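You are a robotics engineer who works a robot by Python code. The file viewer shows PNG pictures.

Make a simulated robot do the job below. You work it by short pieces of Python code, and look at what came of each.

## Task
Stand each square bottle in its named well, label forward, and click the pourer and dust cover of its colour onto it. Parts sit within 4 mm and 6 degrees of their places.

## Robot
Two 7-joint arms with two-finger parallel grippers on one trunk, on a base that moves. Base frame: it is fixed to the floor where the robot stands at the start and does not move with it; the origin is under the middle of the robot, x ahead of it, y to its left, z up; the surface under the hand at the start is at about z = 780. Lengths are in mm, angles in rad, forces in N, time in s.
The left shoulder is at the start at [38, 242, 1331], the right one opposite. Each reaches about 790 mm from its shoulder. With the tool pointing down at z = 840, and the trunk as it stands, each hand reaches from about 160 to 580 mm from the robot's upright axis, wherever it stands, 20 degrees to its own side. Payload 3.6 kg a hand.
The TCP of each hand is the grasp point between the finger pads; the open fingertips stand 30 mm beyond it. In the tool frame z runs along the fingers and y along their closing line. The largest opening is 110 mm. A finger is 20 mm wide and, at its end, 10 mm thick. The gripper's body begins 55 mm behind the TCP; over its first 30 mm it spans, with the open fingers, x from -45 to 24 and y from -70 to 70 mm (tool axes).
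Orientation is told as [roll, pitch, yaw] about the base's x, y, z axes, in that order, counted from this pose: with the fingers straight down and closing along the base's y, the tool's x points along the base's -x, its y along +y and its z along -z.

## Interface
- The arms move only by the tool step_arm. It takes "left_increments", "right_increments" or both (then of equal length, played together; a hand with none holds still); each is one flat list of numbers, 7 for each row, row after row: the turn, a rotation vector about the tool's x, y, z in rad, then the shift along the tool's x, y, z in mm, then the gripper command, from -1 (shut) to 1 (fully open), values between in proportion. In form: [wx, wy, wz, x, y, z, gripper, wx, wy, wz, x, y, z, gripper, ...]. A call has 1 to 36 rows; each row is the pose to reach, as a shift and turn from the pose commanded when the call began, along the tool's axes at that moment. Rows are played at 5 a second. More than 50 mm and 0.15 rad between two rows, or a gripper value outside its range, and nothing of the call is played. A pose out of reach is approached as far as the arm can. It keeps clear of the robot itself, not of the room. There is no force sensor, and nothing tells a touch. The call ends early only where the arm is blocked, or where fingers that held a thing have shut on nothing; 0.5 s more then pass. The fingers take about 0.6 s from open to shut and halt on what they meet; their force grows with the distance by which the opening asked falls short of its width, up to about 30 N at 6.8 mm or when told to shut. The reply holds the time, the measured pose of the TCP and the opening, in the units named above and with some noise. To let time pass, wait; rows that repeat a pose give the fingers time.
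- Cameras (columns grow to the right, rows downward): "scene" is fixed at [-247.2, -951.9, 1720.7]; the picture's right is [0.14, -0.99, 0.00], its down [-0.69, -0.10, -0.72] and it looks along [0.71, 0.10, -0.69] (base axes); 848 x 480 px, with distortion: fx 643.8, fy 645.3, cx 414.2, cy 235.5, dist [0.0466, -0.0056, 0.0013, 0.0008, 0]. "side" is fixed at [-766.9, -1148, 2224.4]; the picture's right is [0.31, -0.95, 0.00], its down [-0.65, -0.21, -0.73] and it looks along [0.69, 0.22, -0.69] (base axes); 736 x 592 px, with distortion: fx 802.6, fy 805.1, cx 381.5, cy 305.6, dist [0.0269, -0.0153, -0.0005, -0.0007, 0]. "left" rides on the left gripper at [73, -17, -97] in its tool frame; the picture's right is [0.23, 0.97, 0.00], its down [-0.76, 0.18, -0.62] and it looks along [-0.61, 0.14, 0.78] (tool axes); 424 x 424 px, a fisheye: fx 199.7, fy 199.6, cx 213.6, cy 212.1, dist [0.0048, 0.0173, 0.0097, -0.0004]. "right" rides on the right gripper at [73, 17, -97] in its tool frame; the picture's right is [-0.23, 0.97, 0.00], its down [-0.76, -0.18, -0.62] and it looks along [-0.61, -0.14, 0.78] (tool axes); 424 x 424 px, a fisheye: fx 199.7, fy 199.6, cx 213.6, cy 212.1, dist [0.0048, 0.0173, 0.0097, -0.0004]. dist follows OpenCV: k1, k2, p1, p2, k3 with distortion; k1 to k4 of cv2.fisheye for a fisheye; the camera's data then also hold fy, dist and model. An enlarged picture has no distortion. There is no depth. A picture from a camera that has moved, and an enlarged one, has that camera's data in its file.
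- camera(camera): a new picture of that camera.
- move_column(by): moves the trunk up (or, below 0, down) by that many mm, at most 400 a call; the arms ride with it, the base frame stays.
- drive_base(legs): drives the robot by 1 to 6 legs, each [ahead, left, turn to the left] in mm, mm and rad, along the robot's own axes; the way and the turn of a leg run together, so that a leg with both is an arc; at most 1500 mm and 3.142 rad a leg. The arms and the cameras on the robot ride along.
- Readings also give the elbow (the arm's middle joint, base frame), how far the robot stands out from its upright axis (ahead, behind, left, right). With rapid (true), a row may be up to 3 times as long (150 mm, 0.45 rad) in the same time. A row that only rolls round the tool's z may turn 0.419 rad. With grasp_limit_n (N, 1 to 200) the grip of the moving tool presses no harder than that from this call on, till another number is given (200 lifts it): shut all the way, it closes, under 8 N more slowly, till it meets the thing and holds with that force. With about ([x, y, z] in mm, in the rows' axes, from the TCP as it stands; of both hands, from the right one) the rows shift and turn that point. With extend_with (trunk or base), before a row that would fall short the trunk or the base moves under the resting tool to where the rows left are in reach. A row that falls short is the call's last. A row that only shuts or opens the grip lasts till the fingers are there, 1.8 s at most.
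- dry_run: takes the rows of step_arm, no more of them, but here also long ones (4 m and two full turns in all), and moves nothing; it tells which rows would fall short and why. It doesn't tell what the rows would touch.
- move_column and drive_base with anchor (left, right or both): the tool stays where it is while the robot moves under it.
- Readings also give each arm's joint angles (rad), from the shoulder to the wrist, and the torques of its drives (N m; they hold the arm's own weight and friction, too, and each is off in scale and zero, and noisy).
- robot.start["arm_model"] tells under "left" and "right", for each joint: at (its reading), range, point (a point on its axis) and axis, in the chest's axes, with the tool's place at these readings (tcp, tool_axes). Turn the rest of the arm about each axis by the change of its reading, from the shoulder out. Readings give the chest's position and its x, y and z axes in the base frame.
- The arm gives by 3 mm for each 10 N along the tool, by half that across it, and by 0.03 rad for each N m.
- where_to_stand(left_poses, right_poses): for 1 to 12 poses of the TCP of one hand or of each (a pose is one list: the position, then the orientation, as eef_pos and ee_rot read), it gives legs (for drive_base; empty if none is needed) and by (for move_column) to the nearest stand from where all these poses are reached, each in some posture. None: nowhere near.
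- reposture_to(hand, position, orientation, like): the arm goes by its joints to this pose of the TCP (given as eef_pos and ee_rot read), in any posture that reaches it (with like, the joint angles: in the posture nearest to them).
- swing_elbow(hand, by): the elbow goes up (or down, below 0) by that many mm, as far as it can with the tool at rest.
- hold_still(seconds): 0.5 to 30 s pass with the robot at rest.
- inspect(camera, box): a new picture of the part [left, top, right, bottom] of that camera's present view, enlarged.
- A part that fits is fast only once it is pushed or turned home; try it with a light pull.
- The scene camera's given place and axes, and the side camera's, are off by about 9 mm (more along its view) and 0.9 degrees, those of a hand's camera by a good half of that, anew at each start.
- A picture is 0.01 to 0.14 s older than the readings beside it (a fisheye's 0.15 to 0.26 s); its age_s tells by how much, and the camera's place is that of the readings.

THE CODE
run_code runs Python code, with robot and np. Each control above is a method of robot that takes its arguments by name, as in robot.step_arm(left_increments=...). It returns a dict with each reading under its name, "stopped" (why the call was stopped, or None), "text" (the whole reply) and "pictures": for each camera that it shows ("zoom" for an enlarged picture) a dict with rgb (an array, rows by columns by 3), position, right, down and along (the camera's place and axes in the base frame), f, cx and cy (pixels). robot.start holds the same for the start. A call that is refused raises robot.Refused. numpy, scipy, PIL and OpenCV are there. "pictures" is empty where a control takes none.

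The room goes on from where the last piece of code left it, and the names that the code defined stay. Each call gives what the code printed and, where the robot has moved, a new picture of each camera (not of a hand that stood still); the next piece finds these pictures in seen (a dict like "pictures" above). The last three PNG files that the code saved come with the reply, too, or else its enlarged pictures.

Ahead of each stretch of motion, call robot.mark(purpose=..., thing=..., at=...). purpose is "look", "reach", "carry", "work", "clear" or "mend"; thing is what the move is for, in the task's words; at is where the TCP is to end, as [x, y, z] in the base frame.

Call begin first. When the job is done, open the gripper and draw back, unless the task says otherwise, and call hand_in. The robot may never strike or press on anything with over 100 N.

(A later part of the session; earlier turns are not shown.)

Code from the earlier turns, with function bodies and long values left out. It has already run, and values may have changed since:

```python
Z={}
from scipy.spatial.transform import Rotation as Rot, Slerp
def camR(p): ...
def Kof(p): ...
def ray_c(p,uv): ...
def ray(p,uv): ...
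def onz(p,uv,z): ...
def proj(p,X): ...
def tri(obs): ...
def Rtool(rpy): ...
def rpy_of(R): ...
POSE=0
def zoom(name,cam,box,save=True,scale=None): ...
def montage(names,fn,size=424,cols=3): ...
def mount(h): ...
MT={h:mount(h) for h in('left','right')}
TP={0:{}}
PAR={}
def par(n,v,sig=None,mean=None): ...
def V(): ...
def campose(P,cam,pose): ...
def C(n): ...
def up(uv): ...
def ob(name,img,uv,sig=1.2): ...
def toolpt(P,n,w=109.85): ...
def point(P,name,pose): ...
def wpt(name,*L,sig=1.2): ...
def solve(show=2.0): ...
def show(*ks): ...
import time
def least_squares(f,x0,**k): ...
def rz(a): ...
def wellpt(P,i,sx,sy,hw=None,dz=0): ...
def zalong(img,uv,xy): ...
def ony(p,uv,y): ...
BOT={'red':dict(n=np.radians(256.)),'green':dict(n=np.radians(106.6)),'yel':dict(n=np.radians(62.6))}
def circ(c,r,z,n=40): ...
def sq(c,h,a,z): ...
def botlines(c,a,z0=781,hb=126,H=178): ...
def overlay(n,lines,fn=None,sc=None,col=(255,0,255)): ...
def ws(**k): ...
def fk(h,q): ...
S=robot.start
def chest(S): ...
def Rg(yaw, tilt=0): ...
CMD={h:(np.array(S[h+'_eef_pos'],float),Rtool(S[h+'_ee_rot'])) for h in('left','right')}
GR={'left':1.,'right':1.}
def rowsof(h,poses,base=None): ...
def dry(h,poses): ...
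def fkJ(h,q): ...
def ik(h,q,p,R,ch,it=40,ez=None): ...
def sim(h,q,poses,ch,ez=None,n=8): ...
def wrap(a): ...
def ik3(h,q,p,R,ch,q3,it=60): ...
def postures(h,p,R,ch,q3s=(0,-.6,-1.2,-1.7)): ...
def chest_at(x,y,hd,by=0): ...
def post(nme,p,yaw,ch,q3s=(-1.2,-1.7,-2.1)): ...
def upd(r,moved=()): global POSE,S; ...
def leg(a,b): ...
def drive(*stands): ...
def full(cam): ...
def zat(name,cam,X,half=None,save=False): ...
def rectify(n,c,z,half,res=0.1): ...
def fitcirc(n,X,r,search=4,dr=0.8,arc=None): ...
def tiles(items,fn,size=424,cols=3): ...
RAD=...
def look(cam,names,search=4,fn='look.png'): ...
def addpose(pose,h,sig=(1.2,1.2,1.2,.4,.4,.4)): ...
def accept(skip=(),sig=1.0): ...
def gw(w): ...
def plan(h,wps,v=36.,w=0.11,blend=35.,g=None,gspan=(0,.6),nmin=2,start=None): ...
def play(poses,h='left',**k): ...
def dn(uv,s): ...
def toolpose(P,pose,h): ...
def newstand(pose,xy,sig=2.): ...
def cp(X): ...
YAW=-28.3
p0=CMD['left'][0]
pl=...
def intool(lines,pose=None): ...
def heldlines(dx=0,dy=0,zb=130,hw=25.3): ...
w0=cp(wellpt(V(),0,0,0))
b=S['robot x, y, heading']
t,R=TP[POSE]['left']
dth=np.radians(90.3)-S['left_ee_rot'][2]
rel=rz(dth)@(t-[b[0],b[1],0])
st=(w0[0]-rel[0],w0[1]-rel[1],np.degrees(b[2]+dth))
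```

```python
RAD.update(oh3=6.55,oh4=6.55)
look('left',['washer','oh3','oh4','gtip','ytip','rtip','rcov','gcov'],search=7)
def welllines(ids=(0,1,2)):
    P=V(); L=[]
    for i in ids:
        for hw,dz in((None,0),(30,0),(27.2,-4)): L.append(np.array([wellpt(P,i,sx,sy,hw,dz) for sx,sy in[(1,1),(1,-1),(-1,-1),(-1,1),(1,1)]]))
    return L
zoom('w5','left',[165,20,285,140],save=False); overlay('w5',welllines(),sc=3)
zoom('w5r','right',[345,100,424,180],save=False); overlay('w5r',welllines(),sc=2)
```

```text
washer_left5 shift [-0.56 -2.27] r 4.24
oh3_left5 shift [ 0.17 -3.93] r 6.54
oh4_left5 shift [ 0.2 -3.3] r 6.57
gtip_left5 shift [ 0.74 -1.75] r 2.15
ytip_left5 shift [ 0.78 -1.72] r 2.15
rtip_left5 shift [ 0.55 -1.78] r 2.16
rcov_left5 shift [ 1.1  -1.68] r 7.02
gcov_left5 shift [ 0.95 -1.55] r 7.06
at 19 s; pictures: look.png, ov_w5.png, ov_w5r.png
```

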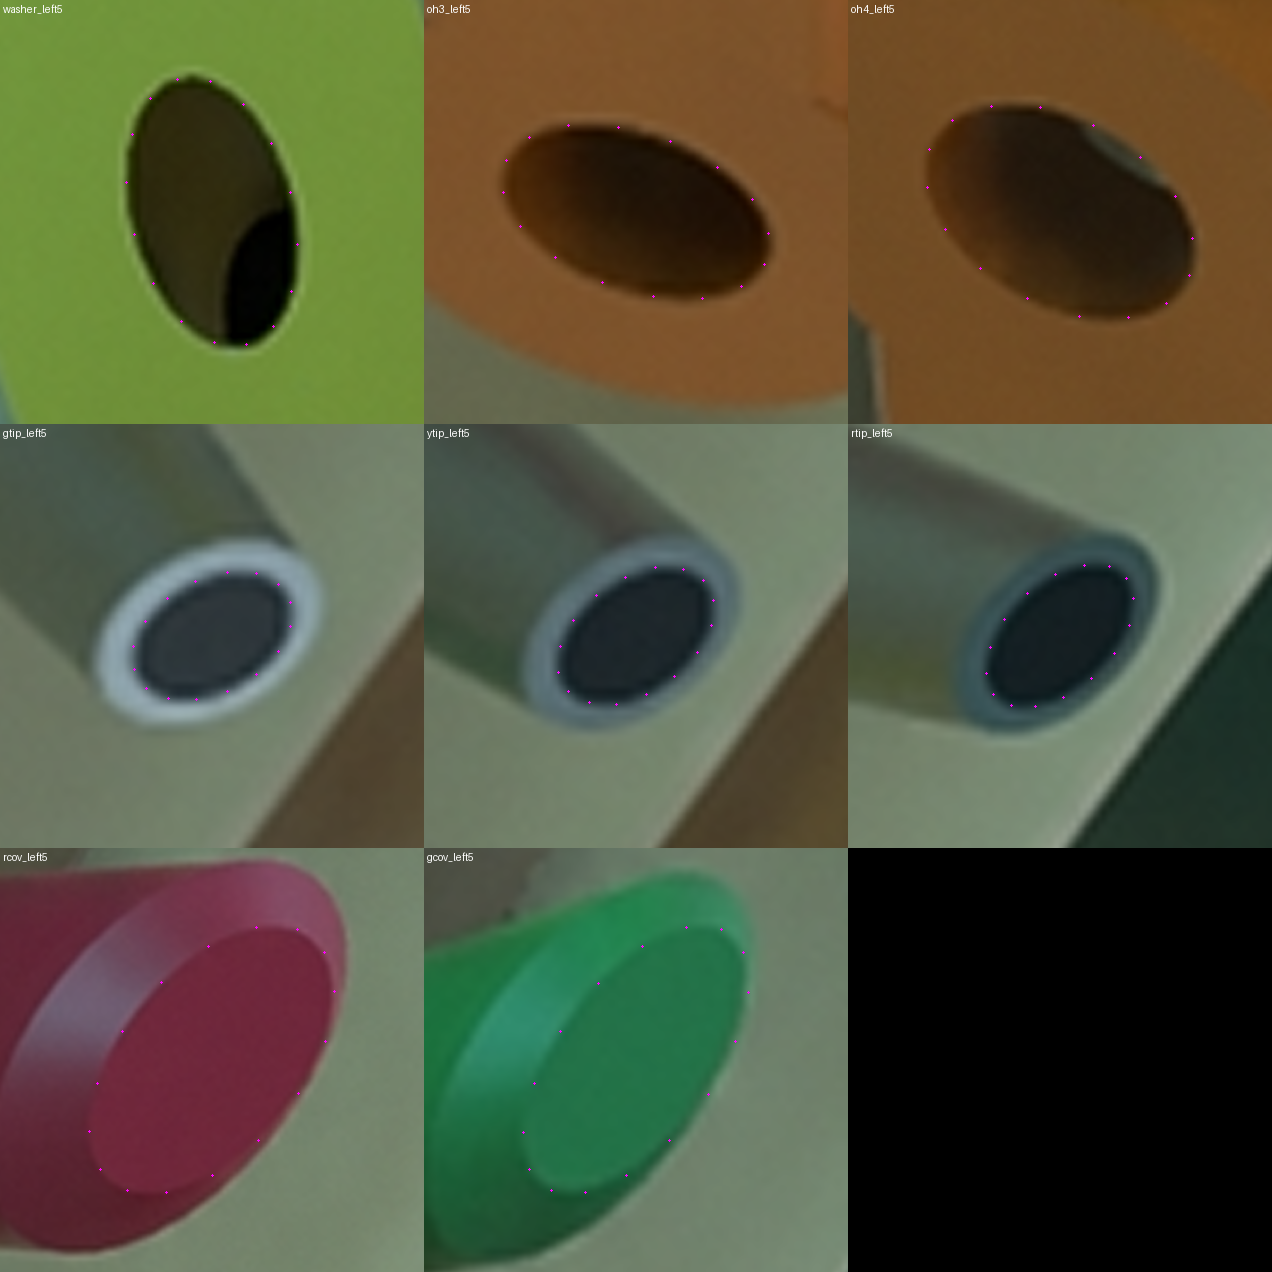

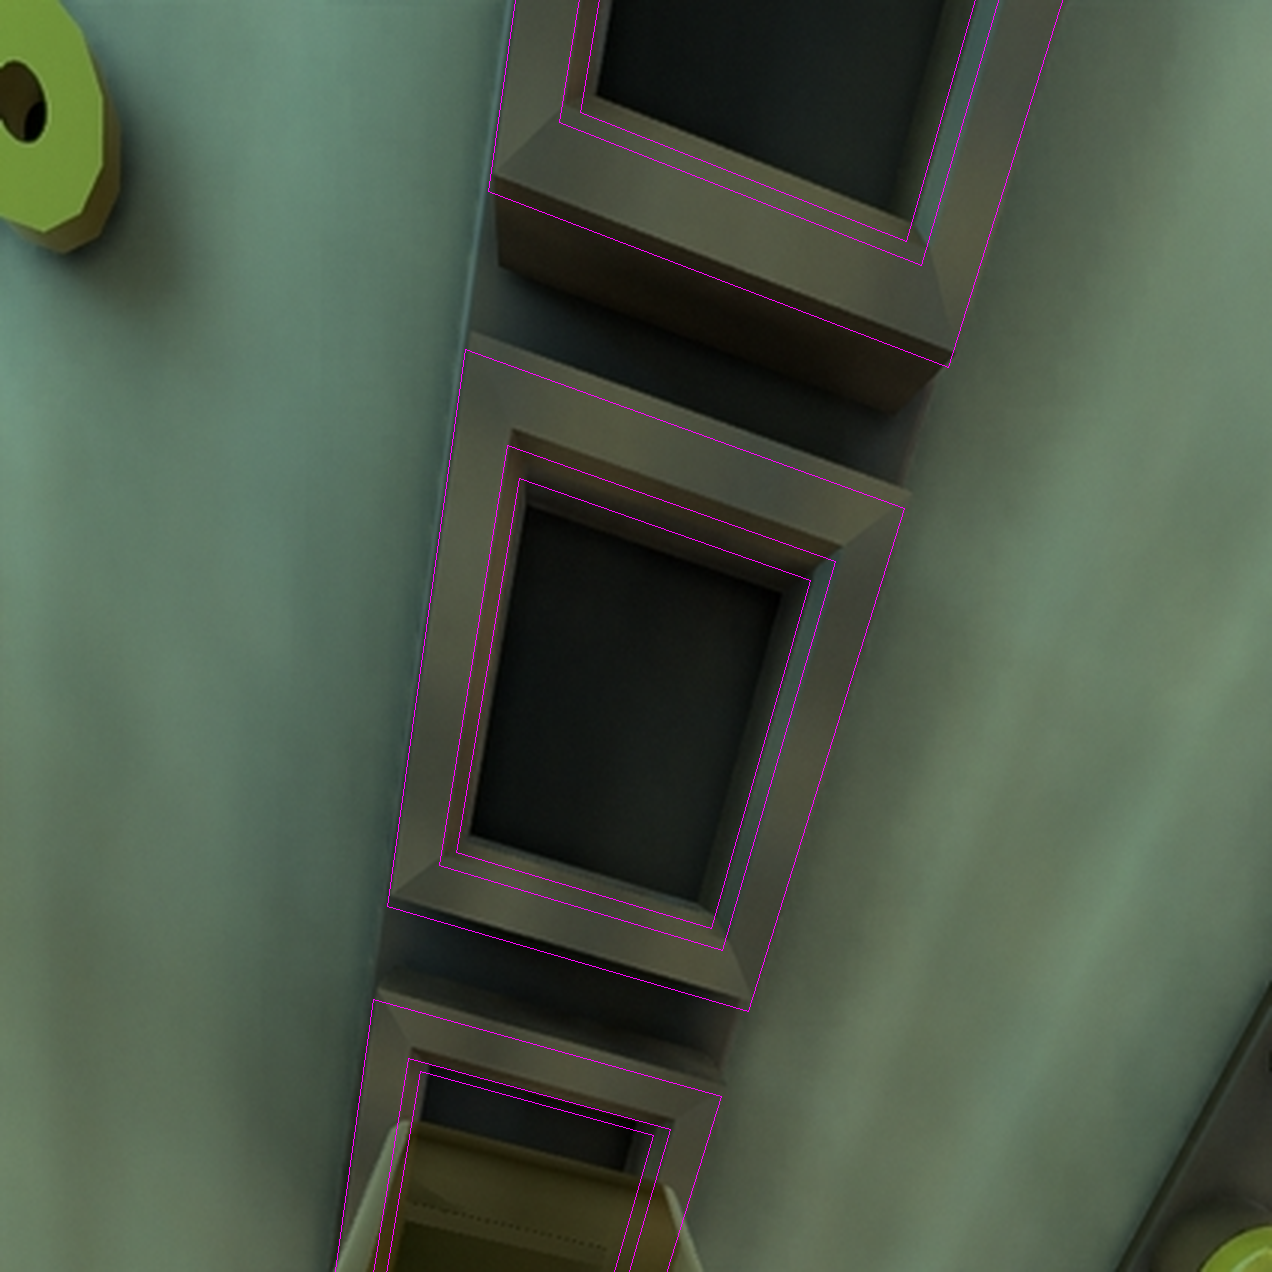

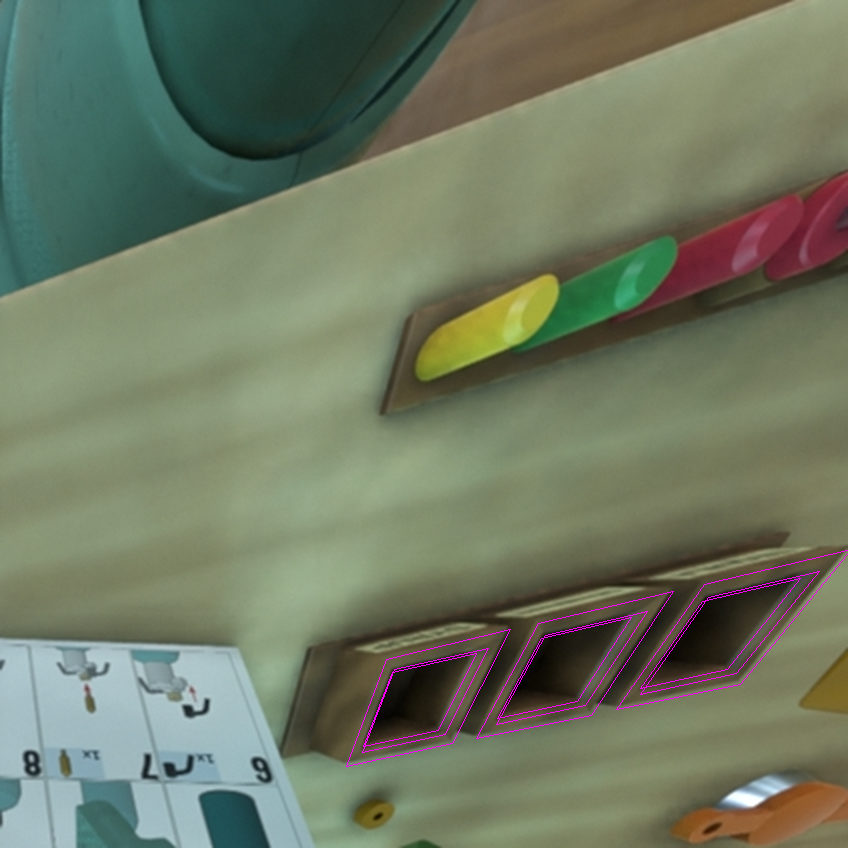

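```python
accept(sig=0.6); RAD.update(washer=4.25,gtip=2.15,ytip=2.15,rtip=2.15)
for k,uv in {'W1br':(472,332),'W1fr':(912,494),'W1bl':(392,893),'W1fl':(753,1001),'W2bl':(493,175),'W2fl':(953,353),'W0br':(378,989),'W0fr':(726,1087)}.items(): ob(k,'w5',dn(uv,3),.8)
solve()
look('right',['washer','greentop','ycov','gcov'],search=5)
show('st5','rack','tp5left','c_left')
```

```text
rms 0.3106608312422548 n 170
washer_right5 shift [-3.42 -1.02] r 4.07
greentop_right5 shift [-4.03 -2.98] r 13.42
ycov_right5 shift [-2.05 -0.84] r 7.14
gcov_right5 shift [-2.21 -0.96] r 7.07
st5 [0.08 1.08 1.5 ] +- [1.32 1.35 1.77]
rack [  550.03 -1132.75    -3.1     95.11    39.08   828.96] +- [1.22 1.3  1.74 0.19 0.09 1.  ]
tp5left [ 0.38 -0.37  0.15  0.    0.02  0.19] +- [1.07 1.11 1.13 0.4  0.4  0.35]
c_left [ 3.91  3.44 -3.93  3.35 -2.89  4.32] +- [1.33 1.11 0.99 0.13 0.38 0.67]
at 19 s; pictures: look.png
```

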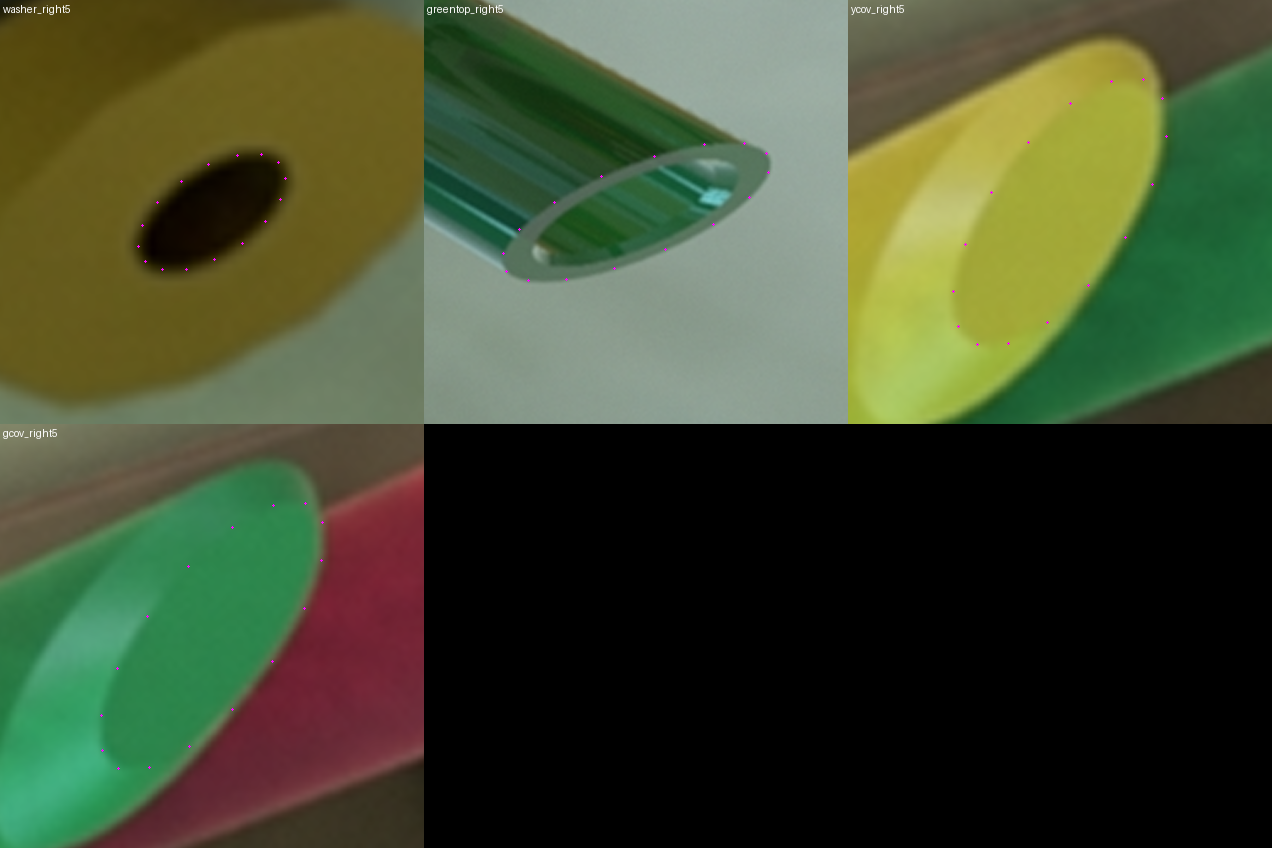

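```python
accept(sig=0.8)
for k in('tp1left','tp1right','tp5left','tp5right'): PAR[k]['s']=np.array([2,2,2,1,1,1.])
solve(); show('st1','st5','rack','tp5left','tp5right','c_left')
w0=cp(wellpt(V(),0,0,0)); print(w0)
pl=plan('left',[([w0[0],w0[1],967],Rg(89.8),22)])
r=play(pl)
zoom('w6','left',[150,30,290,170],save=False); overlay('w6',welllines()+intool(heldlines()),sc=3)
zoom('w6r','right',[375,100,424,170],save=False); overlay('w6r',welllines()+intool(heldlines()),sc=2)
```

```text
rms 0.3013443004414849 n 174
st1 [1.65 0.16 0.25] +- [0.68 0.83 1.31]
st5 [0.33 0.7  1.35] +- [1.46 1.6  1.91]
rack [  549.74 -1133.02    -3.61    95.12    39.09   828.91] +- [1.24 1.32 1.76 0.19 0.09 1.  ]
tp5left [ 0.18 -0.22  0.16 -0.42 -0.08  0.42] +- [1.58 1.67 1.66 0.86 0.84 0.56]
tp5right [ 1.06 -1.03 -0.66  0.45  0.16  0.57] +- [1.66 1.74 1.68 0.88 0.88 0.83]
c_left [ 2.99  3.11 -3.48  3.37 -3.01  4.57] +- [1.45 1.24 1.08 0.14 0.38 0.68]
[  549.99 -1039.28   828.91]
stopped None | t 20.1 pose 6 
 L [548.0, -1037.5, 968.7] [-0.17  0.11 90.07] w 51.6 
 q [1.368, 0.543, -1.74, 1.414, 1.819, -1.477, 2.915] elbow [359.8, -843.4, 1255.4] 
 tau [16.25, -0.16, 8.74, 1.64, -0.11, 0.22, -0.03] 
 R [469.5, -1609.7, 1097.3] base [51.7, -1216.3, 0.006] chest [69.4, -1219.9, 1330.7]
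 rows 5 err [-1.99  1.78  1.7 ] [-0.11 -0.17  0.27]
{"left joints allow a turn about the tool's z of": [5.934, -0.175]}
at 20 s; pictures: scene, left, side, ov_w6.png, ov_w6r.png
```

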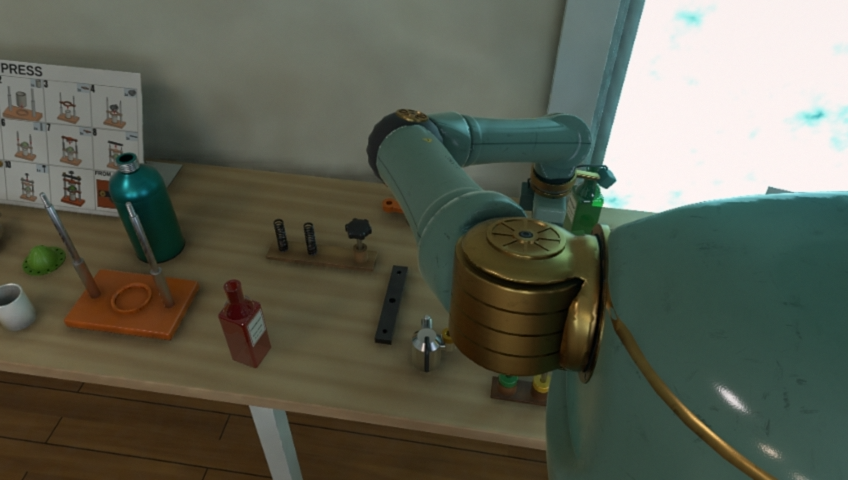

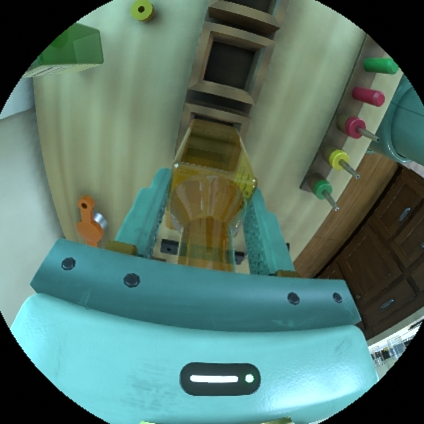

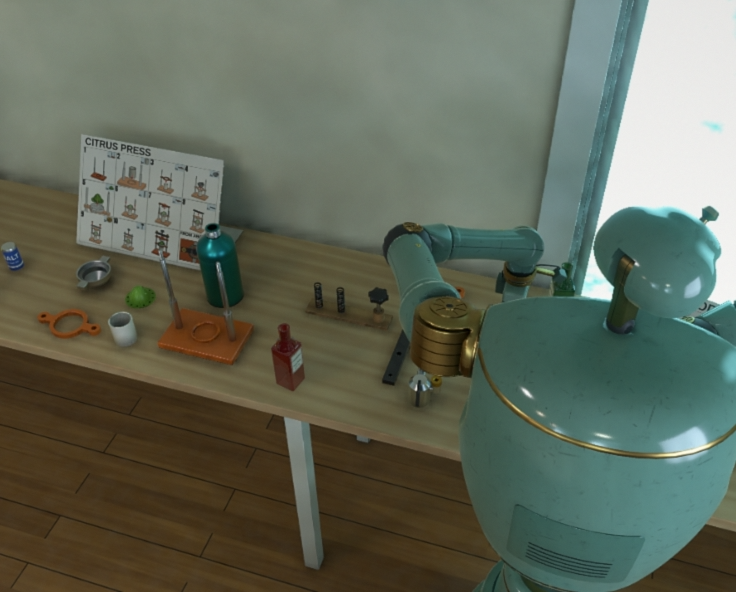

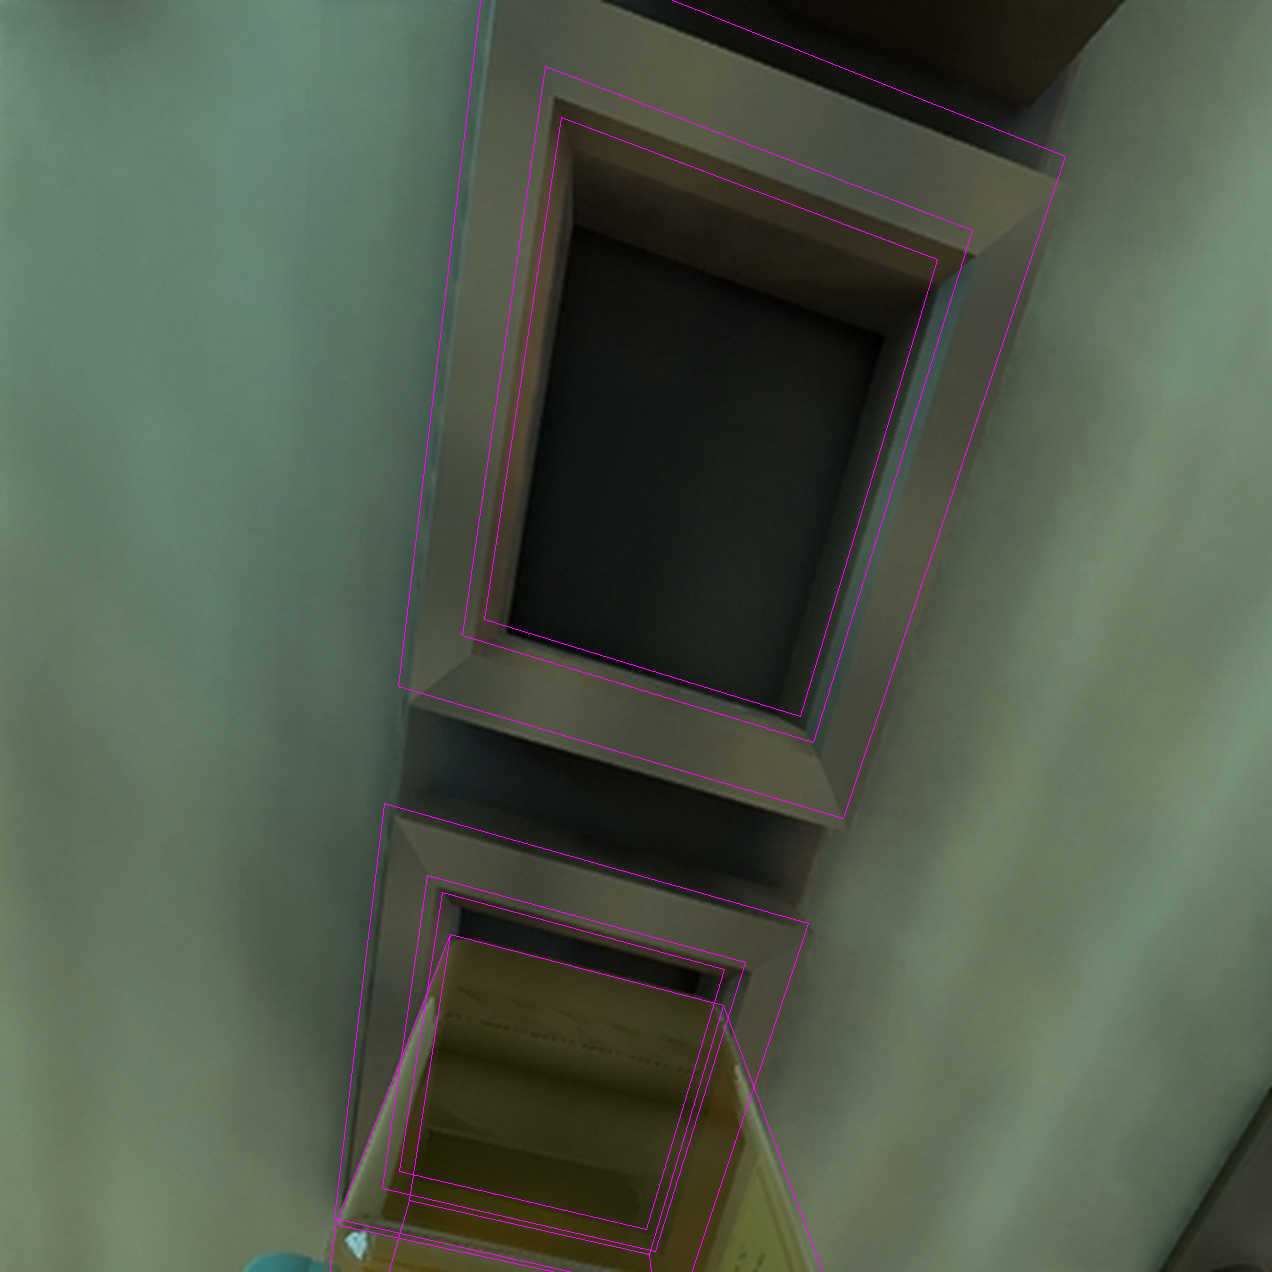

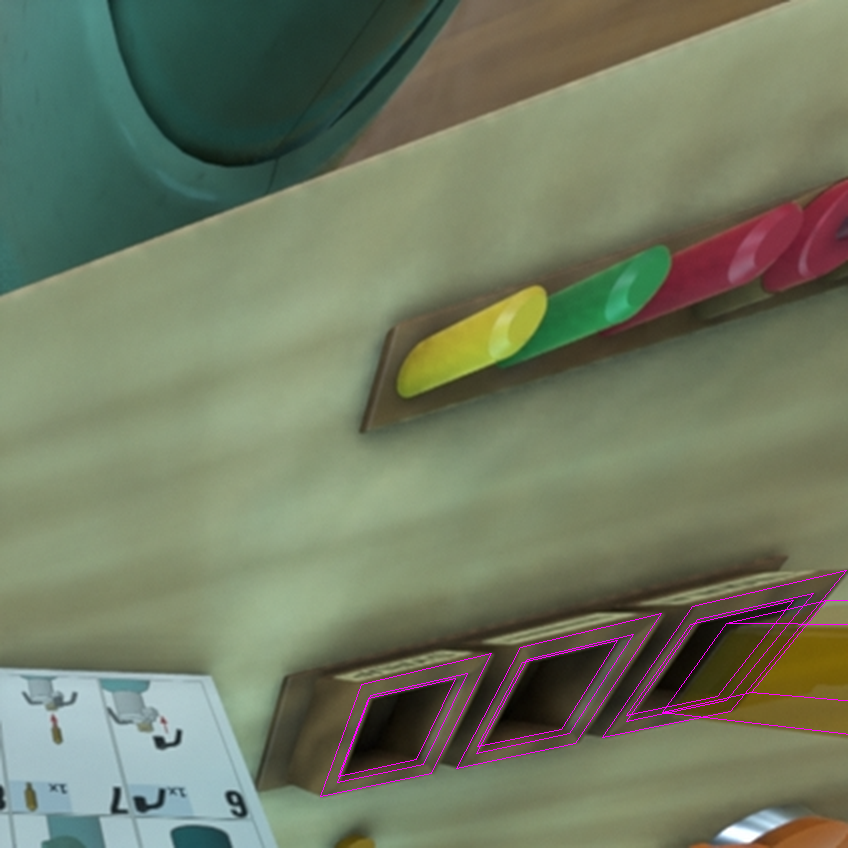

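```python
def tp_from(p,h):
    R=Rot.from_matrix(camR(p)@MT[h][1].T).as_matrix(); return np.array(p['position'])-R@MT[h][0],R
for n in ['redtop_left1','pl1','yeltop_left2','oh3_left2','held','far','h4','washer_left5','w5','w6']:
    t,R=tp_from(Z[n],'left'); T=TP[Z[n]['pose']]['left']; print(n,t,t-T[0],Rot.from_matrix(R@T[1].T).as_rotvec()*1000,Z[n]['age_s'])
for i in range(2):
    zoom('w6b','left',[150,30,290,170],save=False); t,R=tp_from(Z['w6b'],'left'); print(t,rpy_of(R)*1000); time.sleep(.5)
overlay('w6b',welllines()+intool(heldlines()),sc=3)
look('left',['washer','oh4','gtip','ytip','rtip','rcov','gcov'],search=5)
```

```text
redtop_left1 [ 305.83 -509.75 1119.67] [ 0.63 -0.35 -0.33] [-1.36 -0.71 -2.96] 0.199
pl1 [ 305.83 -509.75 1119.67] [ 0.63 -0.35 -0.33] [-1.36 -0.71 -2.96] 0.199
yeltop_left2 [ 733.01 -309.28 1014.18] [ 1.71 -1.28 -0.22] [ 0.15  0.69 -0.95] 0.175
oh3_left2 [ 733.01 -309.28 1014.18] [ 1.71 -1.28 -0.22] [ 0.15  0.69 -0.95] 0.175
held [ 728.72 -310.47  910.42] [ 0.72 -1.97 -0.18] [-0.58 -0.88 -1.05] 0.199
far [ 556.95 -459.66 1031.2 ] [1.55 0.14 0.2 ] [-1.37 -0.13 -0.59] 0.189
h4 [ 556.95 -459.66 1031.2 ] [1.55 0.14 0.2 ] [-1.37 -0.13 -0.59] 0.189
washer_left5 [  550.23 -1044.08  1030.07] [-1.57  1.22 -0.53] [ 3.71 -0.41  1.63] 0.174
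w5 [  550.23 -1044.08  1030.07] [-1.57  1.22 -0.53] [ 3.71 -0.41  1.63] 0.174
w6 [  548.82 -1035.66   967.53] [ 0.82  1.84 -1.17] [2.85 0.91 1.35] 0.203
[  548.82 -1035.66   967.53] [  -2.09   -0.85 1573.35]
[  548.82 -1035.66   967.53] [  -2.09   -0.85 1573.35]
washer_left6 shift [-2.51  2.44] r 4.26
oh4_left6 shift [-3.58 -0.2 ] r 6.55
gtip_left6 shift [0.61 0.51] r 2.14
ytip_left6 shift [0.42 1.28] r 2.14
rtip_left6 shift [0.42 1.76] r 2.12
rcov_left6 shift [0.46 2.25] r 6.9
gcov_left6 shift [0.3 2.6] r 6.92
at 20 s; pictures: ov_w6b.png, look.png
```

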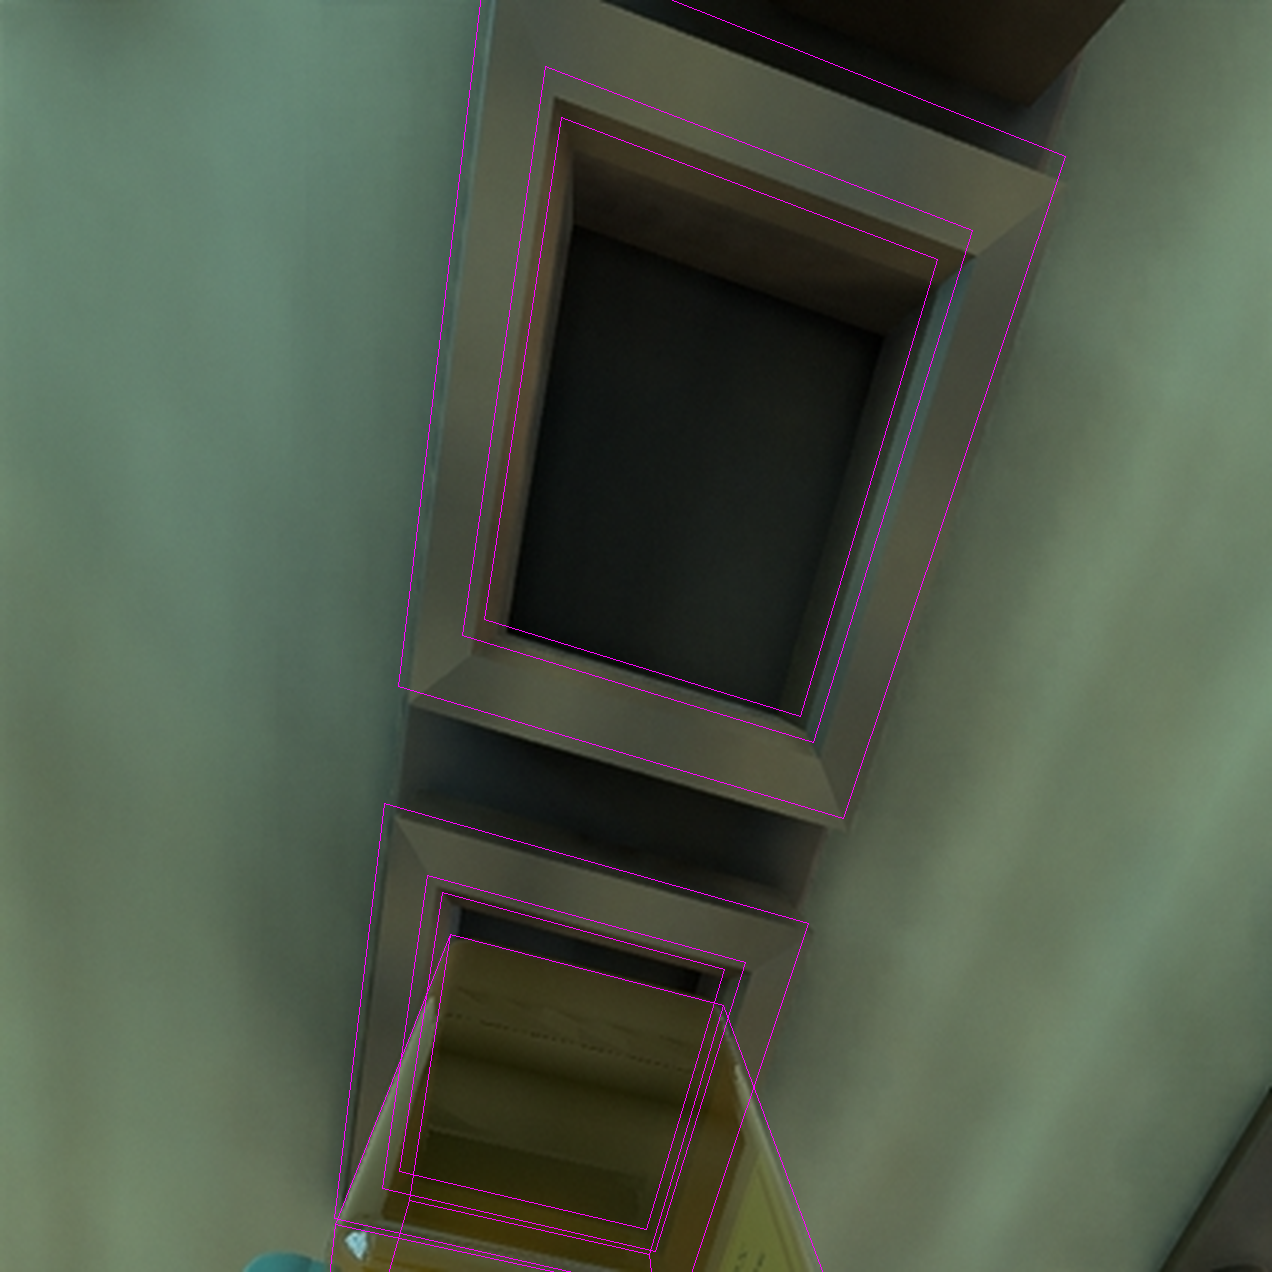

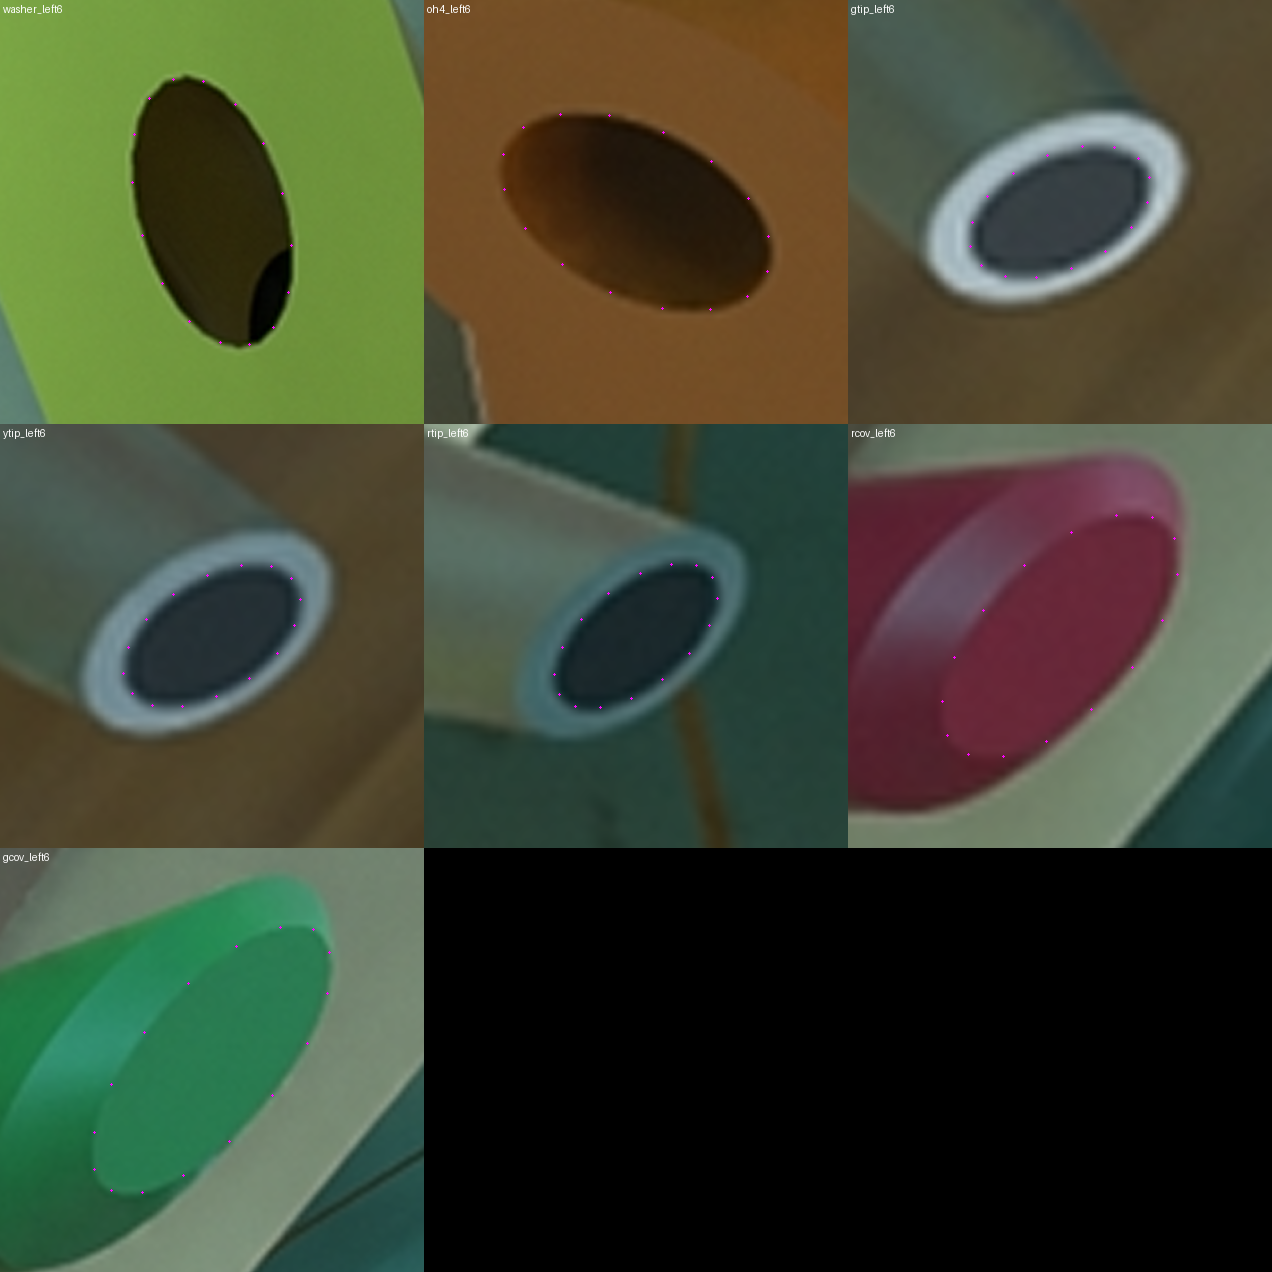

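```python
accept(sig=0.6)
for k,uv in {'W1fr':(1064,183),'W1bl':(409,699),'W1fl':(848,830),'W0br':(393,814),'W0fr':(813,932)}.items(): ob(k,'w6',dn(uv,3),.8)
TPR={k:dict(v) for k,v in TP.items()}
for n,p in Z.items():
    if p['cam'] in MT: TP[p['pose']][p['cam']]=tp_from(p,p['cam'])
_zoom0=zoom
def zoom(name,cam,box,save=True):
    r=_zoom0(name,cam,box,save)
    if cam in MT:
        new=tp_from(Z[name],cam); key=(POSE,cam)
        if key in SEENP and np.linalg.norm(new[0]-TP[POSE][cam][0])>0.3: print('  (still moving',new[0]-TP[POSE][cam][0],')')
        TP[POSE][cam]=new; SEENP.add(key)
    return r
SEENP=set()
for k in PAR:
    if k.startswith('tp'): PAR[k]['s']=np.array([1.2,1.2,1.2,.5,.5,.5])
solve(); show('st1','st5','rack','c_left','c_right',*[k for k in PAR if k.startswith('tp')])
t,R=toolpose(V(),6,'left'); print(t,np.degrees(rpy_of(R)),wellpt(V(),0,0,0)-(t+R@[0,0,130]))
```

```text
rms 0.3415735481752121 n 186
st1 [-0.25  0.57  1.51] +- [0.68 0.82 1.26]
st5 [ 0.9  -0.27 -0.56] +- [1.3  1.28 1.6 ]
rack [  549.58 -1132.78    -4.36    95.2     39.12   827.74] +- [1.23 1.22 1.67 0.17 0.08 0.87]
c_left [ 4.72  3.97 -3.52  3.38 -2.79  3.96] +- [1.19 1.08 0.98 0.13 0.37 0.67]
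c_right [ 5.4   4.04  6.58  1.94  1.88 -3.09] +- [1.32 1.17 0.96 0.13 0.37 0.67]
tp1left [ 0.87  0.42  0.35 -0.16  0.57 -0.27] +- [0.97 1.01 0.96 0.42 0.42 0.42]
tp1right [-0.28 -0.21 -0.27  0.03 -0.17  0.1 ] +- [1.16 1.1  1.15 0.47 0.46 0.47]
tp2left [ 0.61 -0.25  0.14  0.09  0.53  0.09] +- [0.9  1.1  1.01 0.43 0.42 0.35]
tp0left [ 0.1  -0.29  0.11  0.16  0.05  0.01] +- [1.15 1.15 1.16 0.46 0.48 0.48]
tp0right [ 0.47  0.76 -0.3  -0.16 -0.1  -0.35] +- [0.91 1.05 1.04 0.44 0.45 0.37]
tp4left [ 0.41 -0.1   0.16  0.02 -0.9  -0.56] +- [1.19 1.19 1.19 0.42 0.41 0.38]
tp5left [ 0.1   0.15 -0.22  0.14  0.93 -0.58] +- [0.98 0.98 0.87 0.38 0.37 0.33]
tp5right [-0.14 -0.17  0.57 -0.07  0.08 -0.06] +- [1.03 1.1  1.06 0.47 0.47 0.46]
tp6left [-0.11 -0.62 -0.16 -0.05 -1.02  1.63] +- [1.03 0.98 0.88 0.37 0.36 0.32]
[  549.76 -1037.23   969.16] [-0.16 -0.04 90.11] [ -0.12  -0.45 -11.42]
at 20 s; pictures: none, as the robot has not moved
```

```python
PAR['tp6left']['s']=np.array([2,2,2,1.5,1.5,2.]); solve(); show('rack','st5','tp6left')
for nme,a,b in(('br',(527,505),(573,224)),('fr',(782,595),(885,337))):
    print(nme,tri([(C('w5'),dn(a,3)),(C('w6'),dn(b,3))])[0]-wellpt(V(),1,0,0))
print('floor',zalong('wells',(466,219),wellpt(V(),1,1,-1,27.2)))
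def rebase(h='left'):
    CMD[h]=(TP[POSE][h][0].copy(),TP[POSE][h][1].copy())
rebase(); w0=cp(wellpt(V(),0,0,0)); print(w0,CMD['left'][0])
def ease(pl):
    (a,Ra,_),(b,Rb,g)=pl[-2],pl[-1]
    return pl[:-1]+[(b+(a-b)*0.12,Rb,g),(b,Rb,g)]
pl=ease(plan('left',[([w0[0],w0[1],960],Rg(89.8),6),([w0[0],w0[1],948],Rg(89.8),7),([w0[0],w0[1],916],Rg(89.8),12)],blend=20))
r=play(pl)
zoom('w7','left',[150,70,290,210],save=False); overlay('w7',welllines()+intool(heldlines()),sc=2); print(TP[POSE]['left'][0])
```

```text
rms 0.31924277026978265 n 186
rack [  549.41 -1132.41    -3.96    95.12    39.09   828.65] +- [1.23 1.22 1.68 0.17 0.08 0.9 ]
st5 [ 0.72  0.77 -0.43] +- [1.33 1.33 1.64]
tp6left [ 0.11 -0.93 -0.32 -0.11 -1.97  2.69] +- [1.48 1.36 1.1  0.54 0.51 0.41]
br [ 26.83 -26.91 -41.31]
fr [-27.05 -26.37 -39.28]
floor [  576.5  -1159.72   787.83]
[  549.   -1037.85   828.65] [  548.82 -1035.66   967.53]
stopped None | t 21.9 pose 7 
 L [548.7, -1038.0, 917.5] [ 0.   -0.46 89.61] w 51.6 
 q [1.271, 0.485, -1.742, 1.29, 1.737, -1.389, 2.836] elbow [356.1, -855.8, 1223.3] 
 tau [14.23, -1.91, 8.16, 2.16, 0.41, 0.77, -0.1] 
 R [469.3, -1609.4, 1097.6] base [51.7, -1216.3, 0.006] chest [69.1, -1219.6, 1330.7]
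 rows 8 err [-0.3  -0.15  1.5 ] [ 0.46 -0.   -0.19]
{"left joints allow a turn about the tool's z of": [5.76, -0.175]}
[  549.21 -1037.47   917.1 ]
at 22 s; pictures: scene, left, side, ov_w7.png
```

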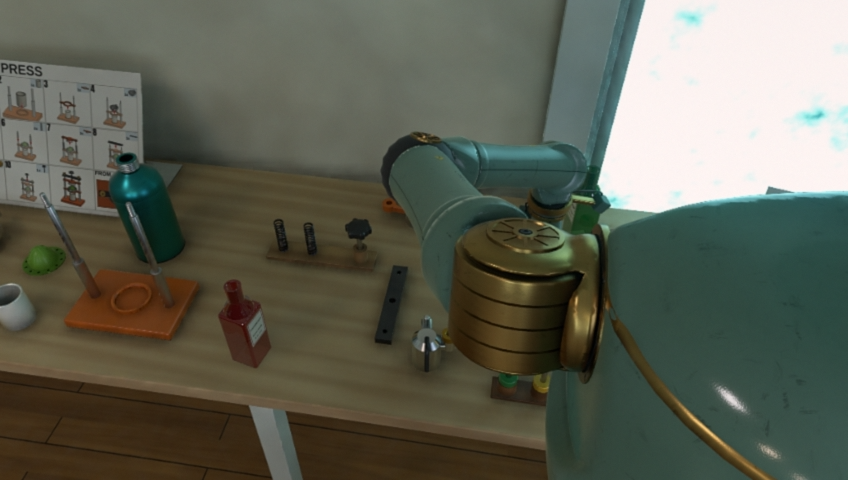

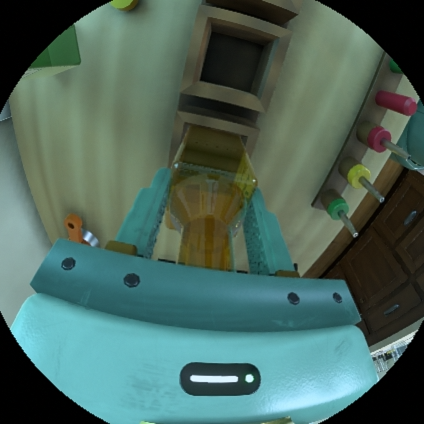

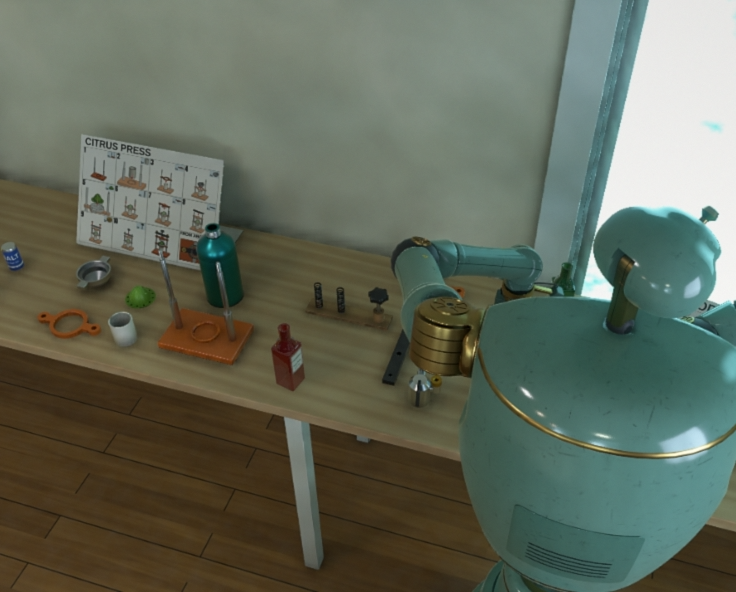

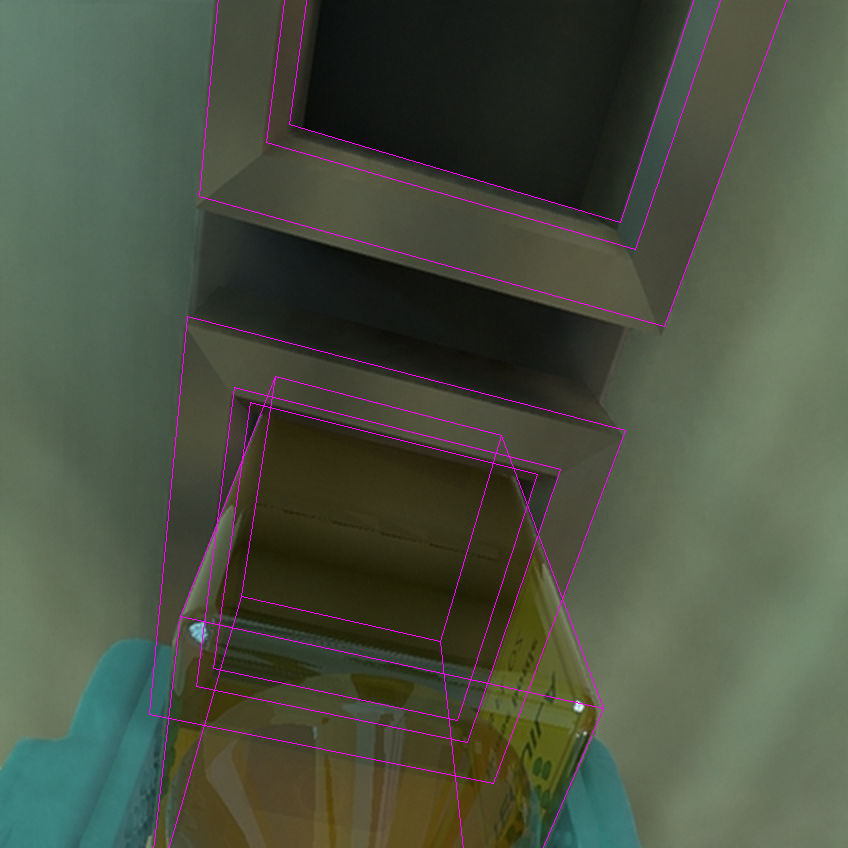

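```python
for k,uv in {'W1bl':(198,204),'W1fl':(663,334),'W0br':(186,323),'W0fr':(624,436)}.items(): ob(k,'w7',up(uv),1.2)
addpose(7,'left',(2,2,2,1,1,1))
p0,Rc=CMD['left']; rd=cp(V()['redtop']); print(rd)
robot.mark(purpose='clear',thing='tequila bottle',at=[float(p0[0]),float(p0[1]),1020])
pl=ease(plan('left',[([p0[0],p0[1],1030],Rc),([400,-640,1040],Rg(77),42),([rd[0],rd[1],1012],Rg(76),30)],g=gw(80),gspan=(0,1),blend=30))
for p in pl: print(p[0].round(),end=' ')
print(dry('left',pl+[([rd[0],rd[1],910],Rg(76),gw(80))]))
```

```text
[ 360.51 -563.16  960.05]
[  549. -1038.   927.] [  549. -1038.   958.] [  549. -1038.   994.] [  546. -1029.  1022.] [ 534. -999. 1031.] [ 520. -959. 1032.] [ 505. -920. 1033.] [ 490. -881. 1034.] [ 476. -842. 1035.] [ 461. -802. 1036.] [ 446. -763. 1037.] [ 431. -724. 1038.] [ 417. -685. 1039.] [ 402. -647. 1038.] [ 389. -618. 1032.] [ 376. -593. 1023.] [ 365. -571. 1015.] [ 361. -564. 1012.] [ 361. -563. 1012.] every row is in reach
at 22 s; pictures: scene, side
```

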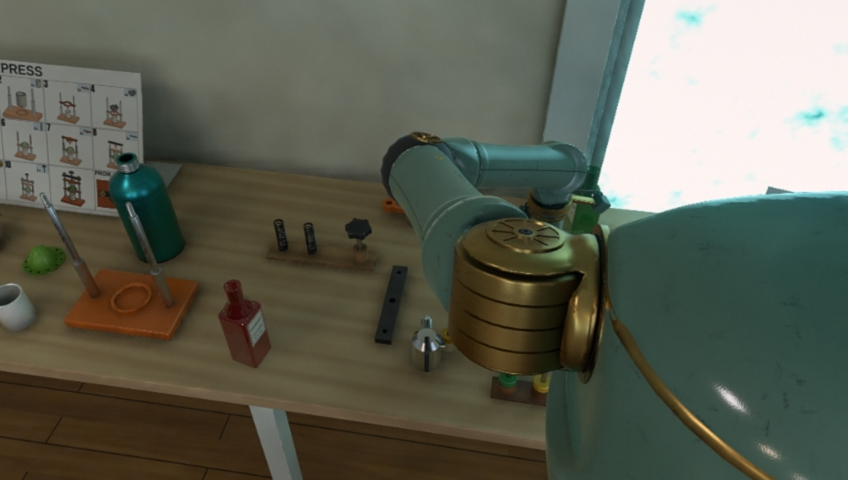

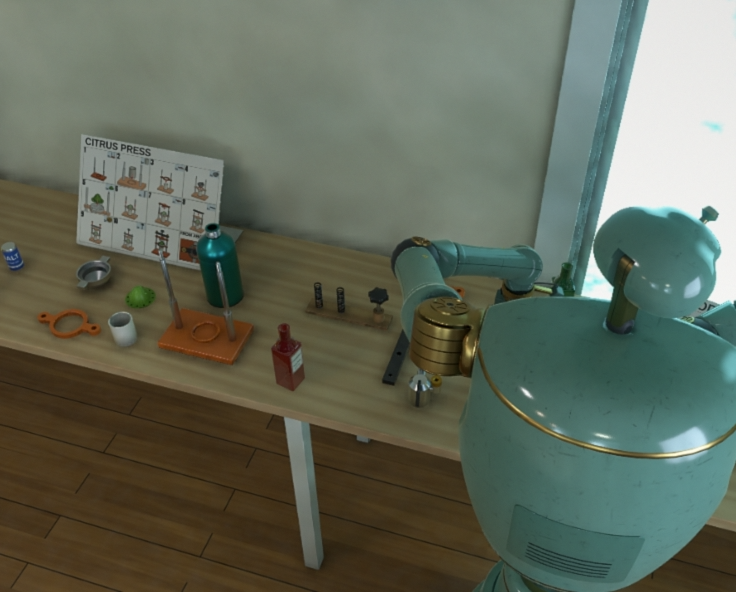

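```python
def fl(p): return [float(round(x,1)) for x in p]
def release(w,z,thing):
    p0,Rc=CMD['left']; robot.mark(purpose='clear',thing=thing,at=fl([p0[0],p0[1],z]))
    GR['left']=gw(w)
    return play([(p0,Rc,gw(w))]+ease(plan('left',[([p0[0],p0[1],z],Rc,32)],blend=25)))
r=release(80,1015,'tequila bottle')
par('neck0',wellpt(V(),0,0,0)*[1,1,0]+[0,0,968],30); RAD['neck0']=13.5
look('left',['neck0','washer','gtip','rtip'],search=4)
pl=ease(plan('left',[([400,-640,1030],Rg(77),42),([rd[0],rd[1],1012],Rg(76),28)],blend=30))
robot.mark(purpose='reach',thing='cranberry bottle',at=fl([rd[0],rd[1],910]))
r=play(pl)
look('left',['redtop','bar1','bar3'],search=5,fn='look2.png')
n=zat('rb','left',V()['redtop']-[0,0,60],half=50); overlay(n,botlines(V()['redtop'],BOT['red']['n'],z0=781,hb=122,H=179))
```

```text
stopped None | t 23.9 pose 8 
 L [550.1, -1040.9, 1015.8] [-0.06 -0.06 89.55] w 79.8 
 q [1.454, 0.569, -1.719, 1.487, 1.913, -1.578, 2.969] elbow [362.1, -831.8, 1281.7] 
 tau [15.63, -0.1, 8.44, 0.93, 0.05, 0.1, -0.09] 
 R [469.3, -1609.8, 1097.3] base [51.7, -1216.3, 0.006] chest [69.2, -1220.0, 1330.7]
 rows 7 err [ 1.1  -3.05  0.8 ] [ 0.06 -0.06 -0.25]
{"left joints allow a turn about the tool's z of": [6.109, 0.0]}
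neck0_left8 shift [ 1.46 -0.78] r 13.39
washer_left8 shift [1.21 0.37] r 4.26
gtip_left8 shift [1.53 0.97] r 2.16
rtip_left8 shift [1.3 0.9] r 2.15
stopped None | t 27.4 pose 9 
 L [362.4, -564.1, 1013.5] [ 0.29 -0.11 75.86] w 79.8 
 q [1.237, 1.559, -1.616, 1.304, 2.068, -1.372, 1.433] elbow [116.8, -668.1, 1318.3] 
 tau [6.6, 6.16, 7.83, 0.0, -0.1, 0.07, -0.01] 
 R [469.2, -1609.6, 1097.5] base [51.7, -1216.3, 0.006] chest [69.0, -1219.8, 1330.7]
 rows 16 err [ 1.89 -0.94  1.5 ] [ 0.18  0.25 -0.14]
{"left joints allow a turn about the tool's z of": [4.363, -1.571]}
redtop_left9 shift [1.23 2.43] r 13.53
bar1_left9 shift [-4.53  9.25] r -0.0
bar3_left9 shift [1.06 2.02] r 4.56
at 27 s; pictures: scene, left, side, look.png, look2.png, ov_rb.png
```

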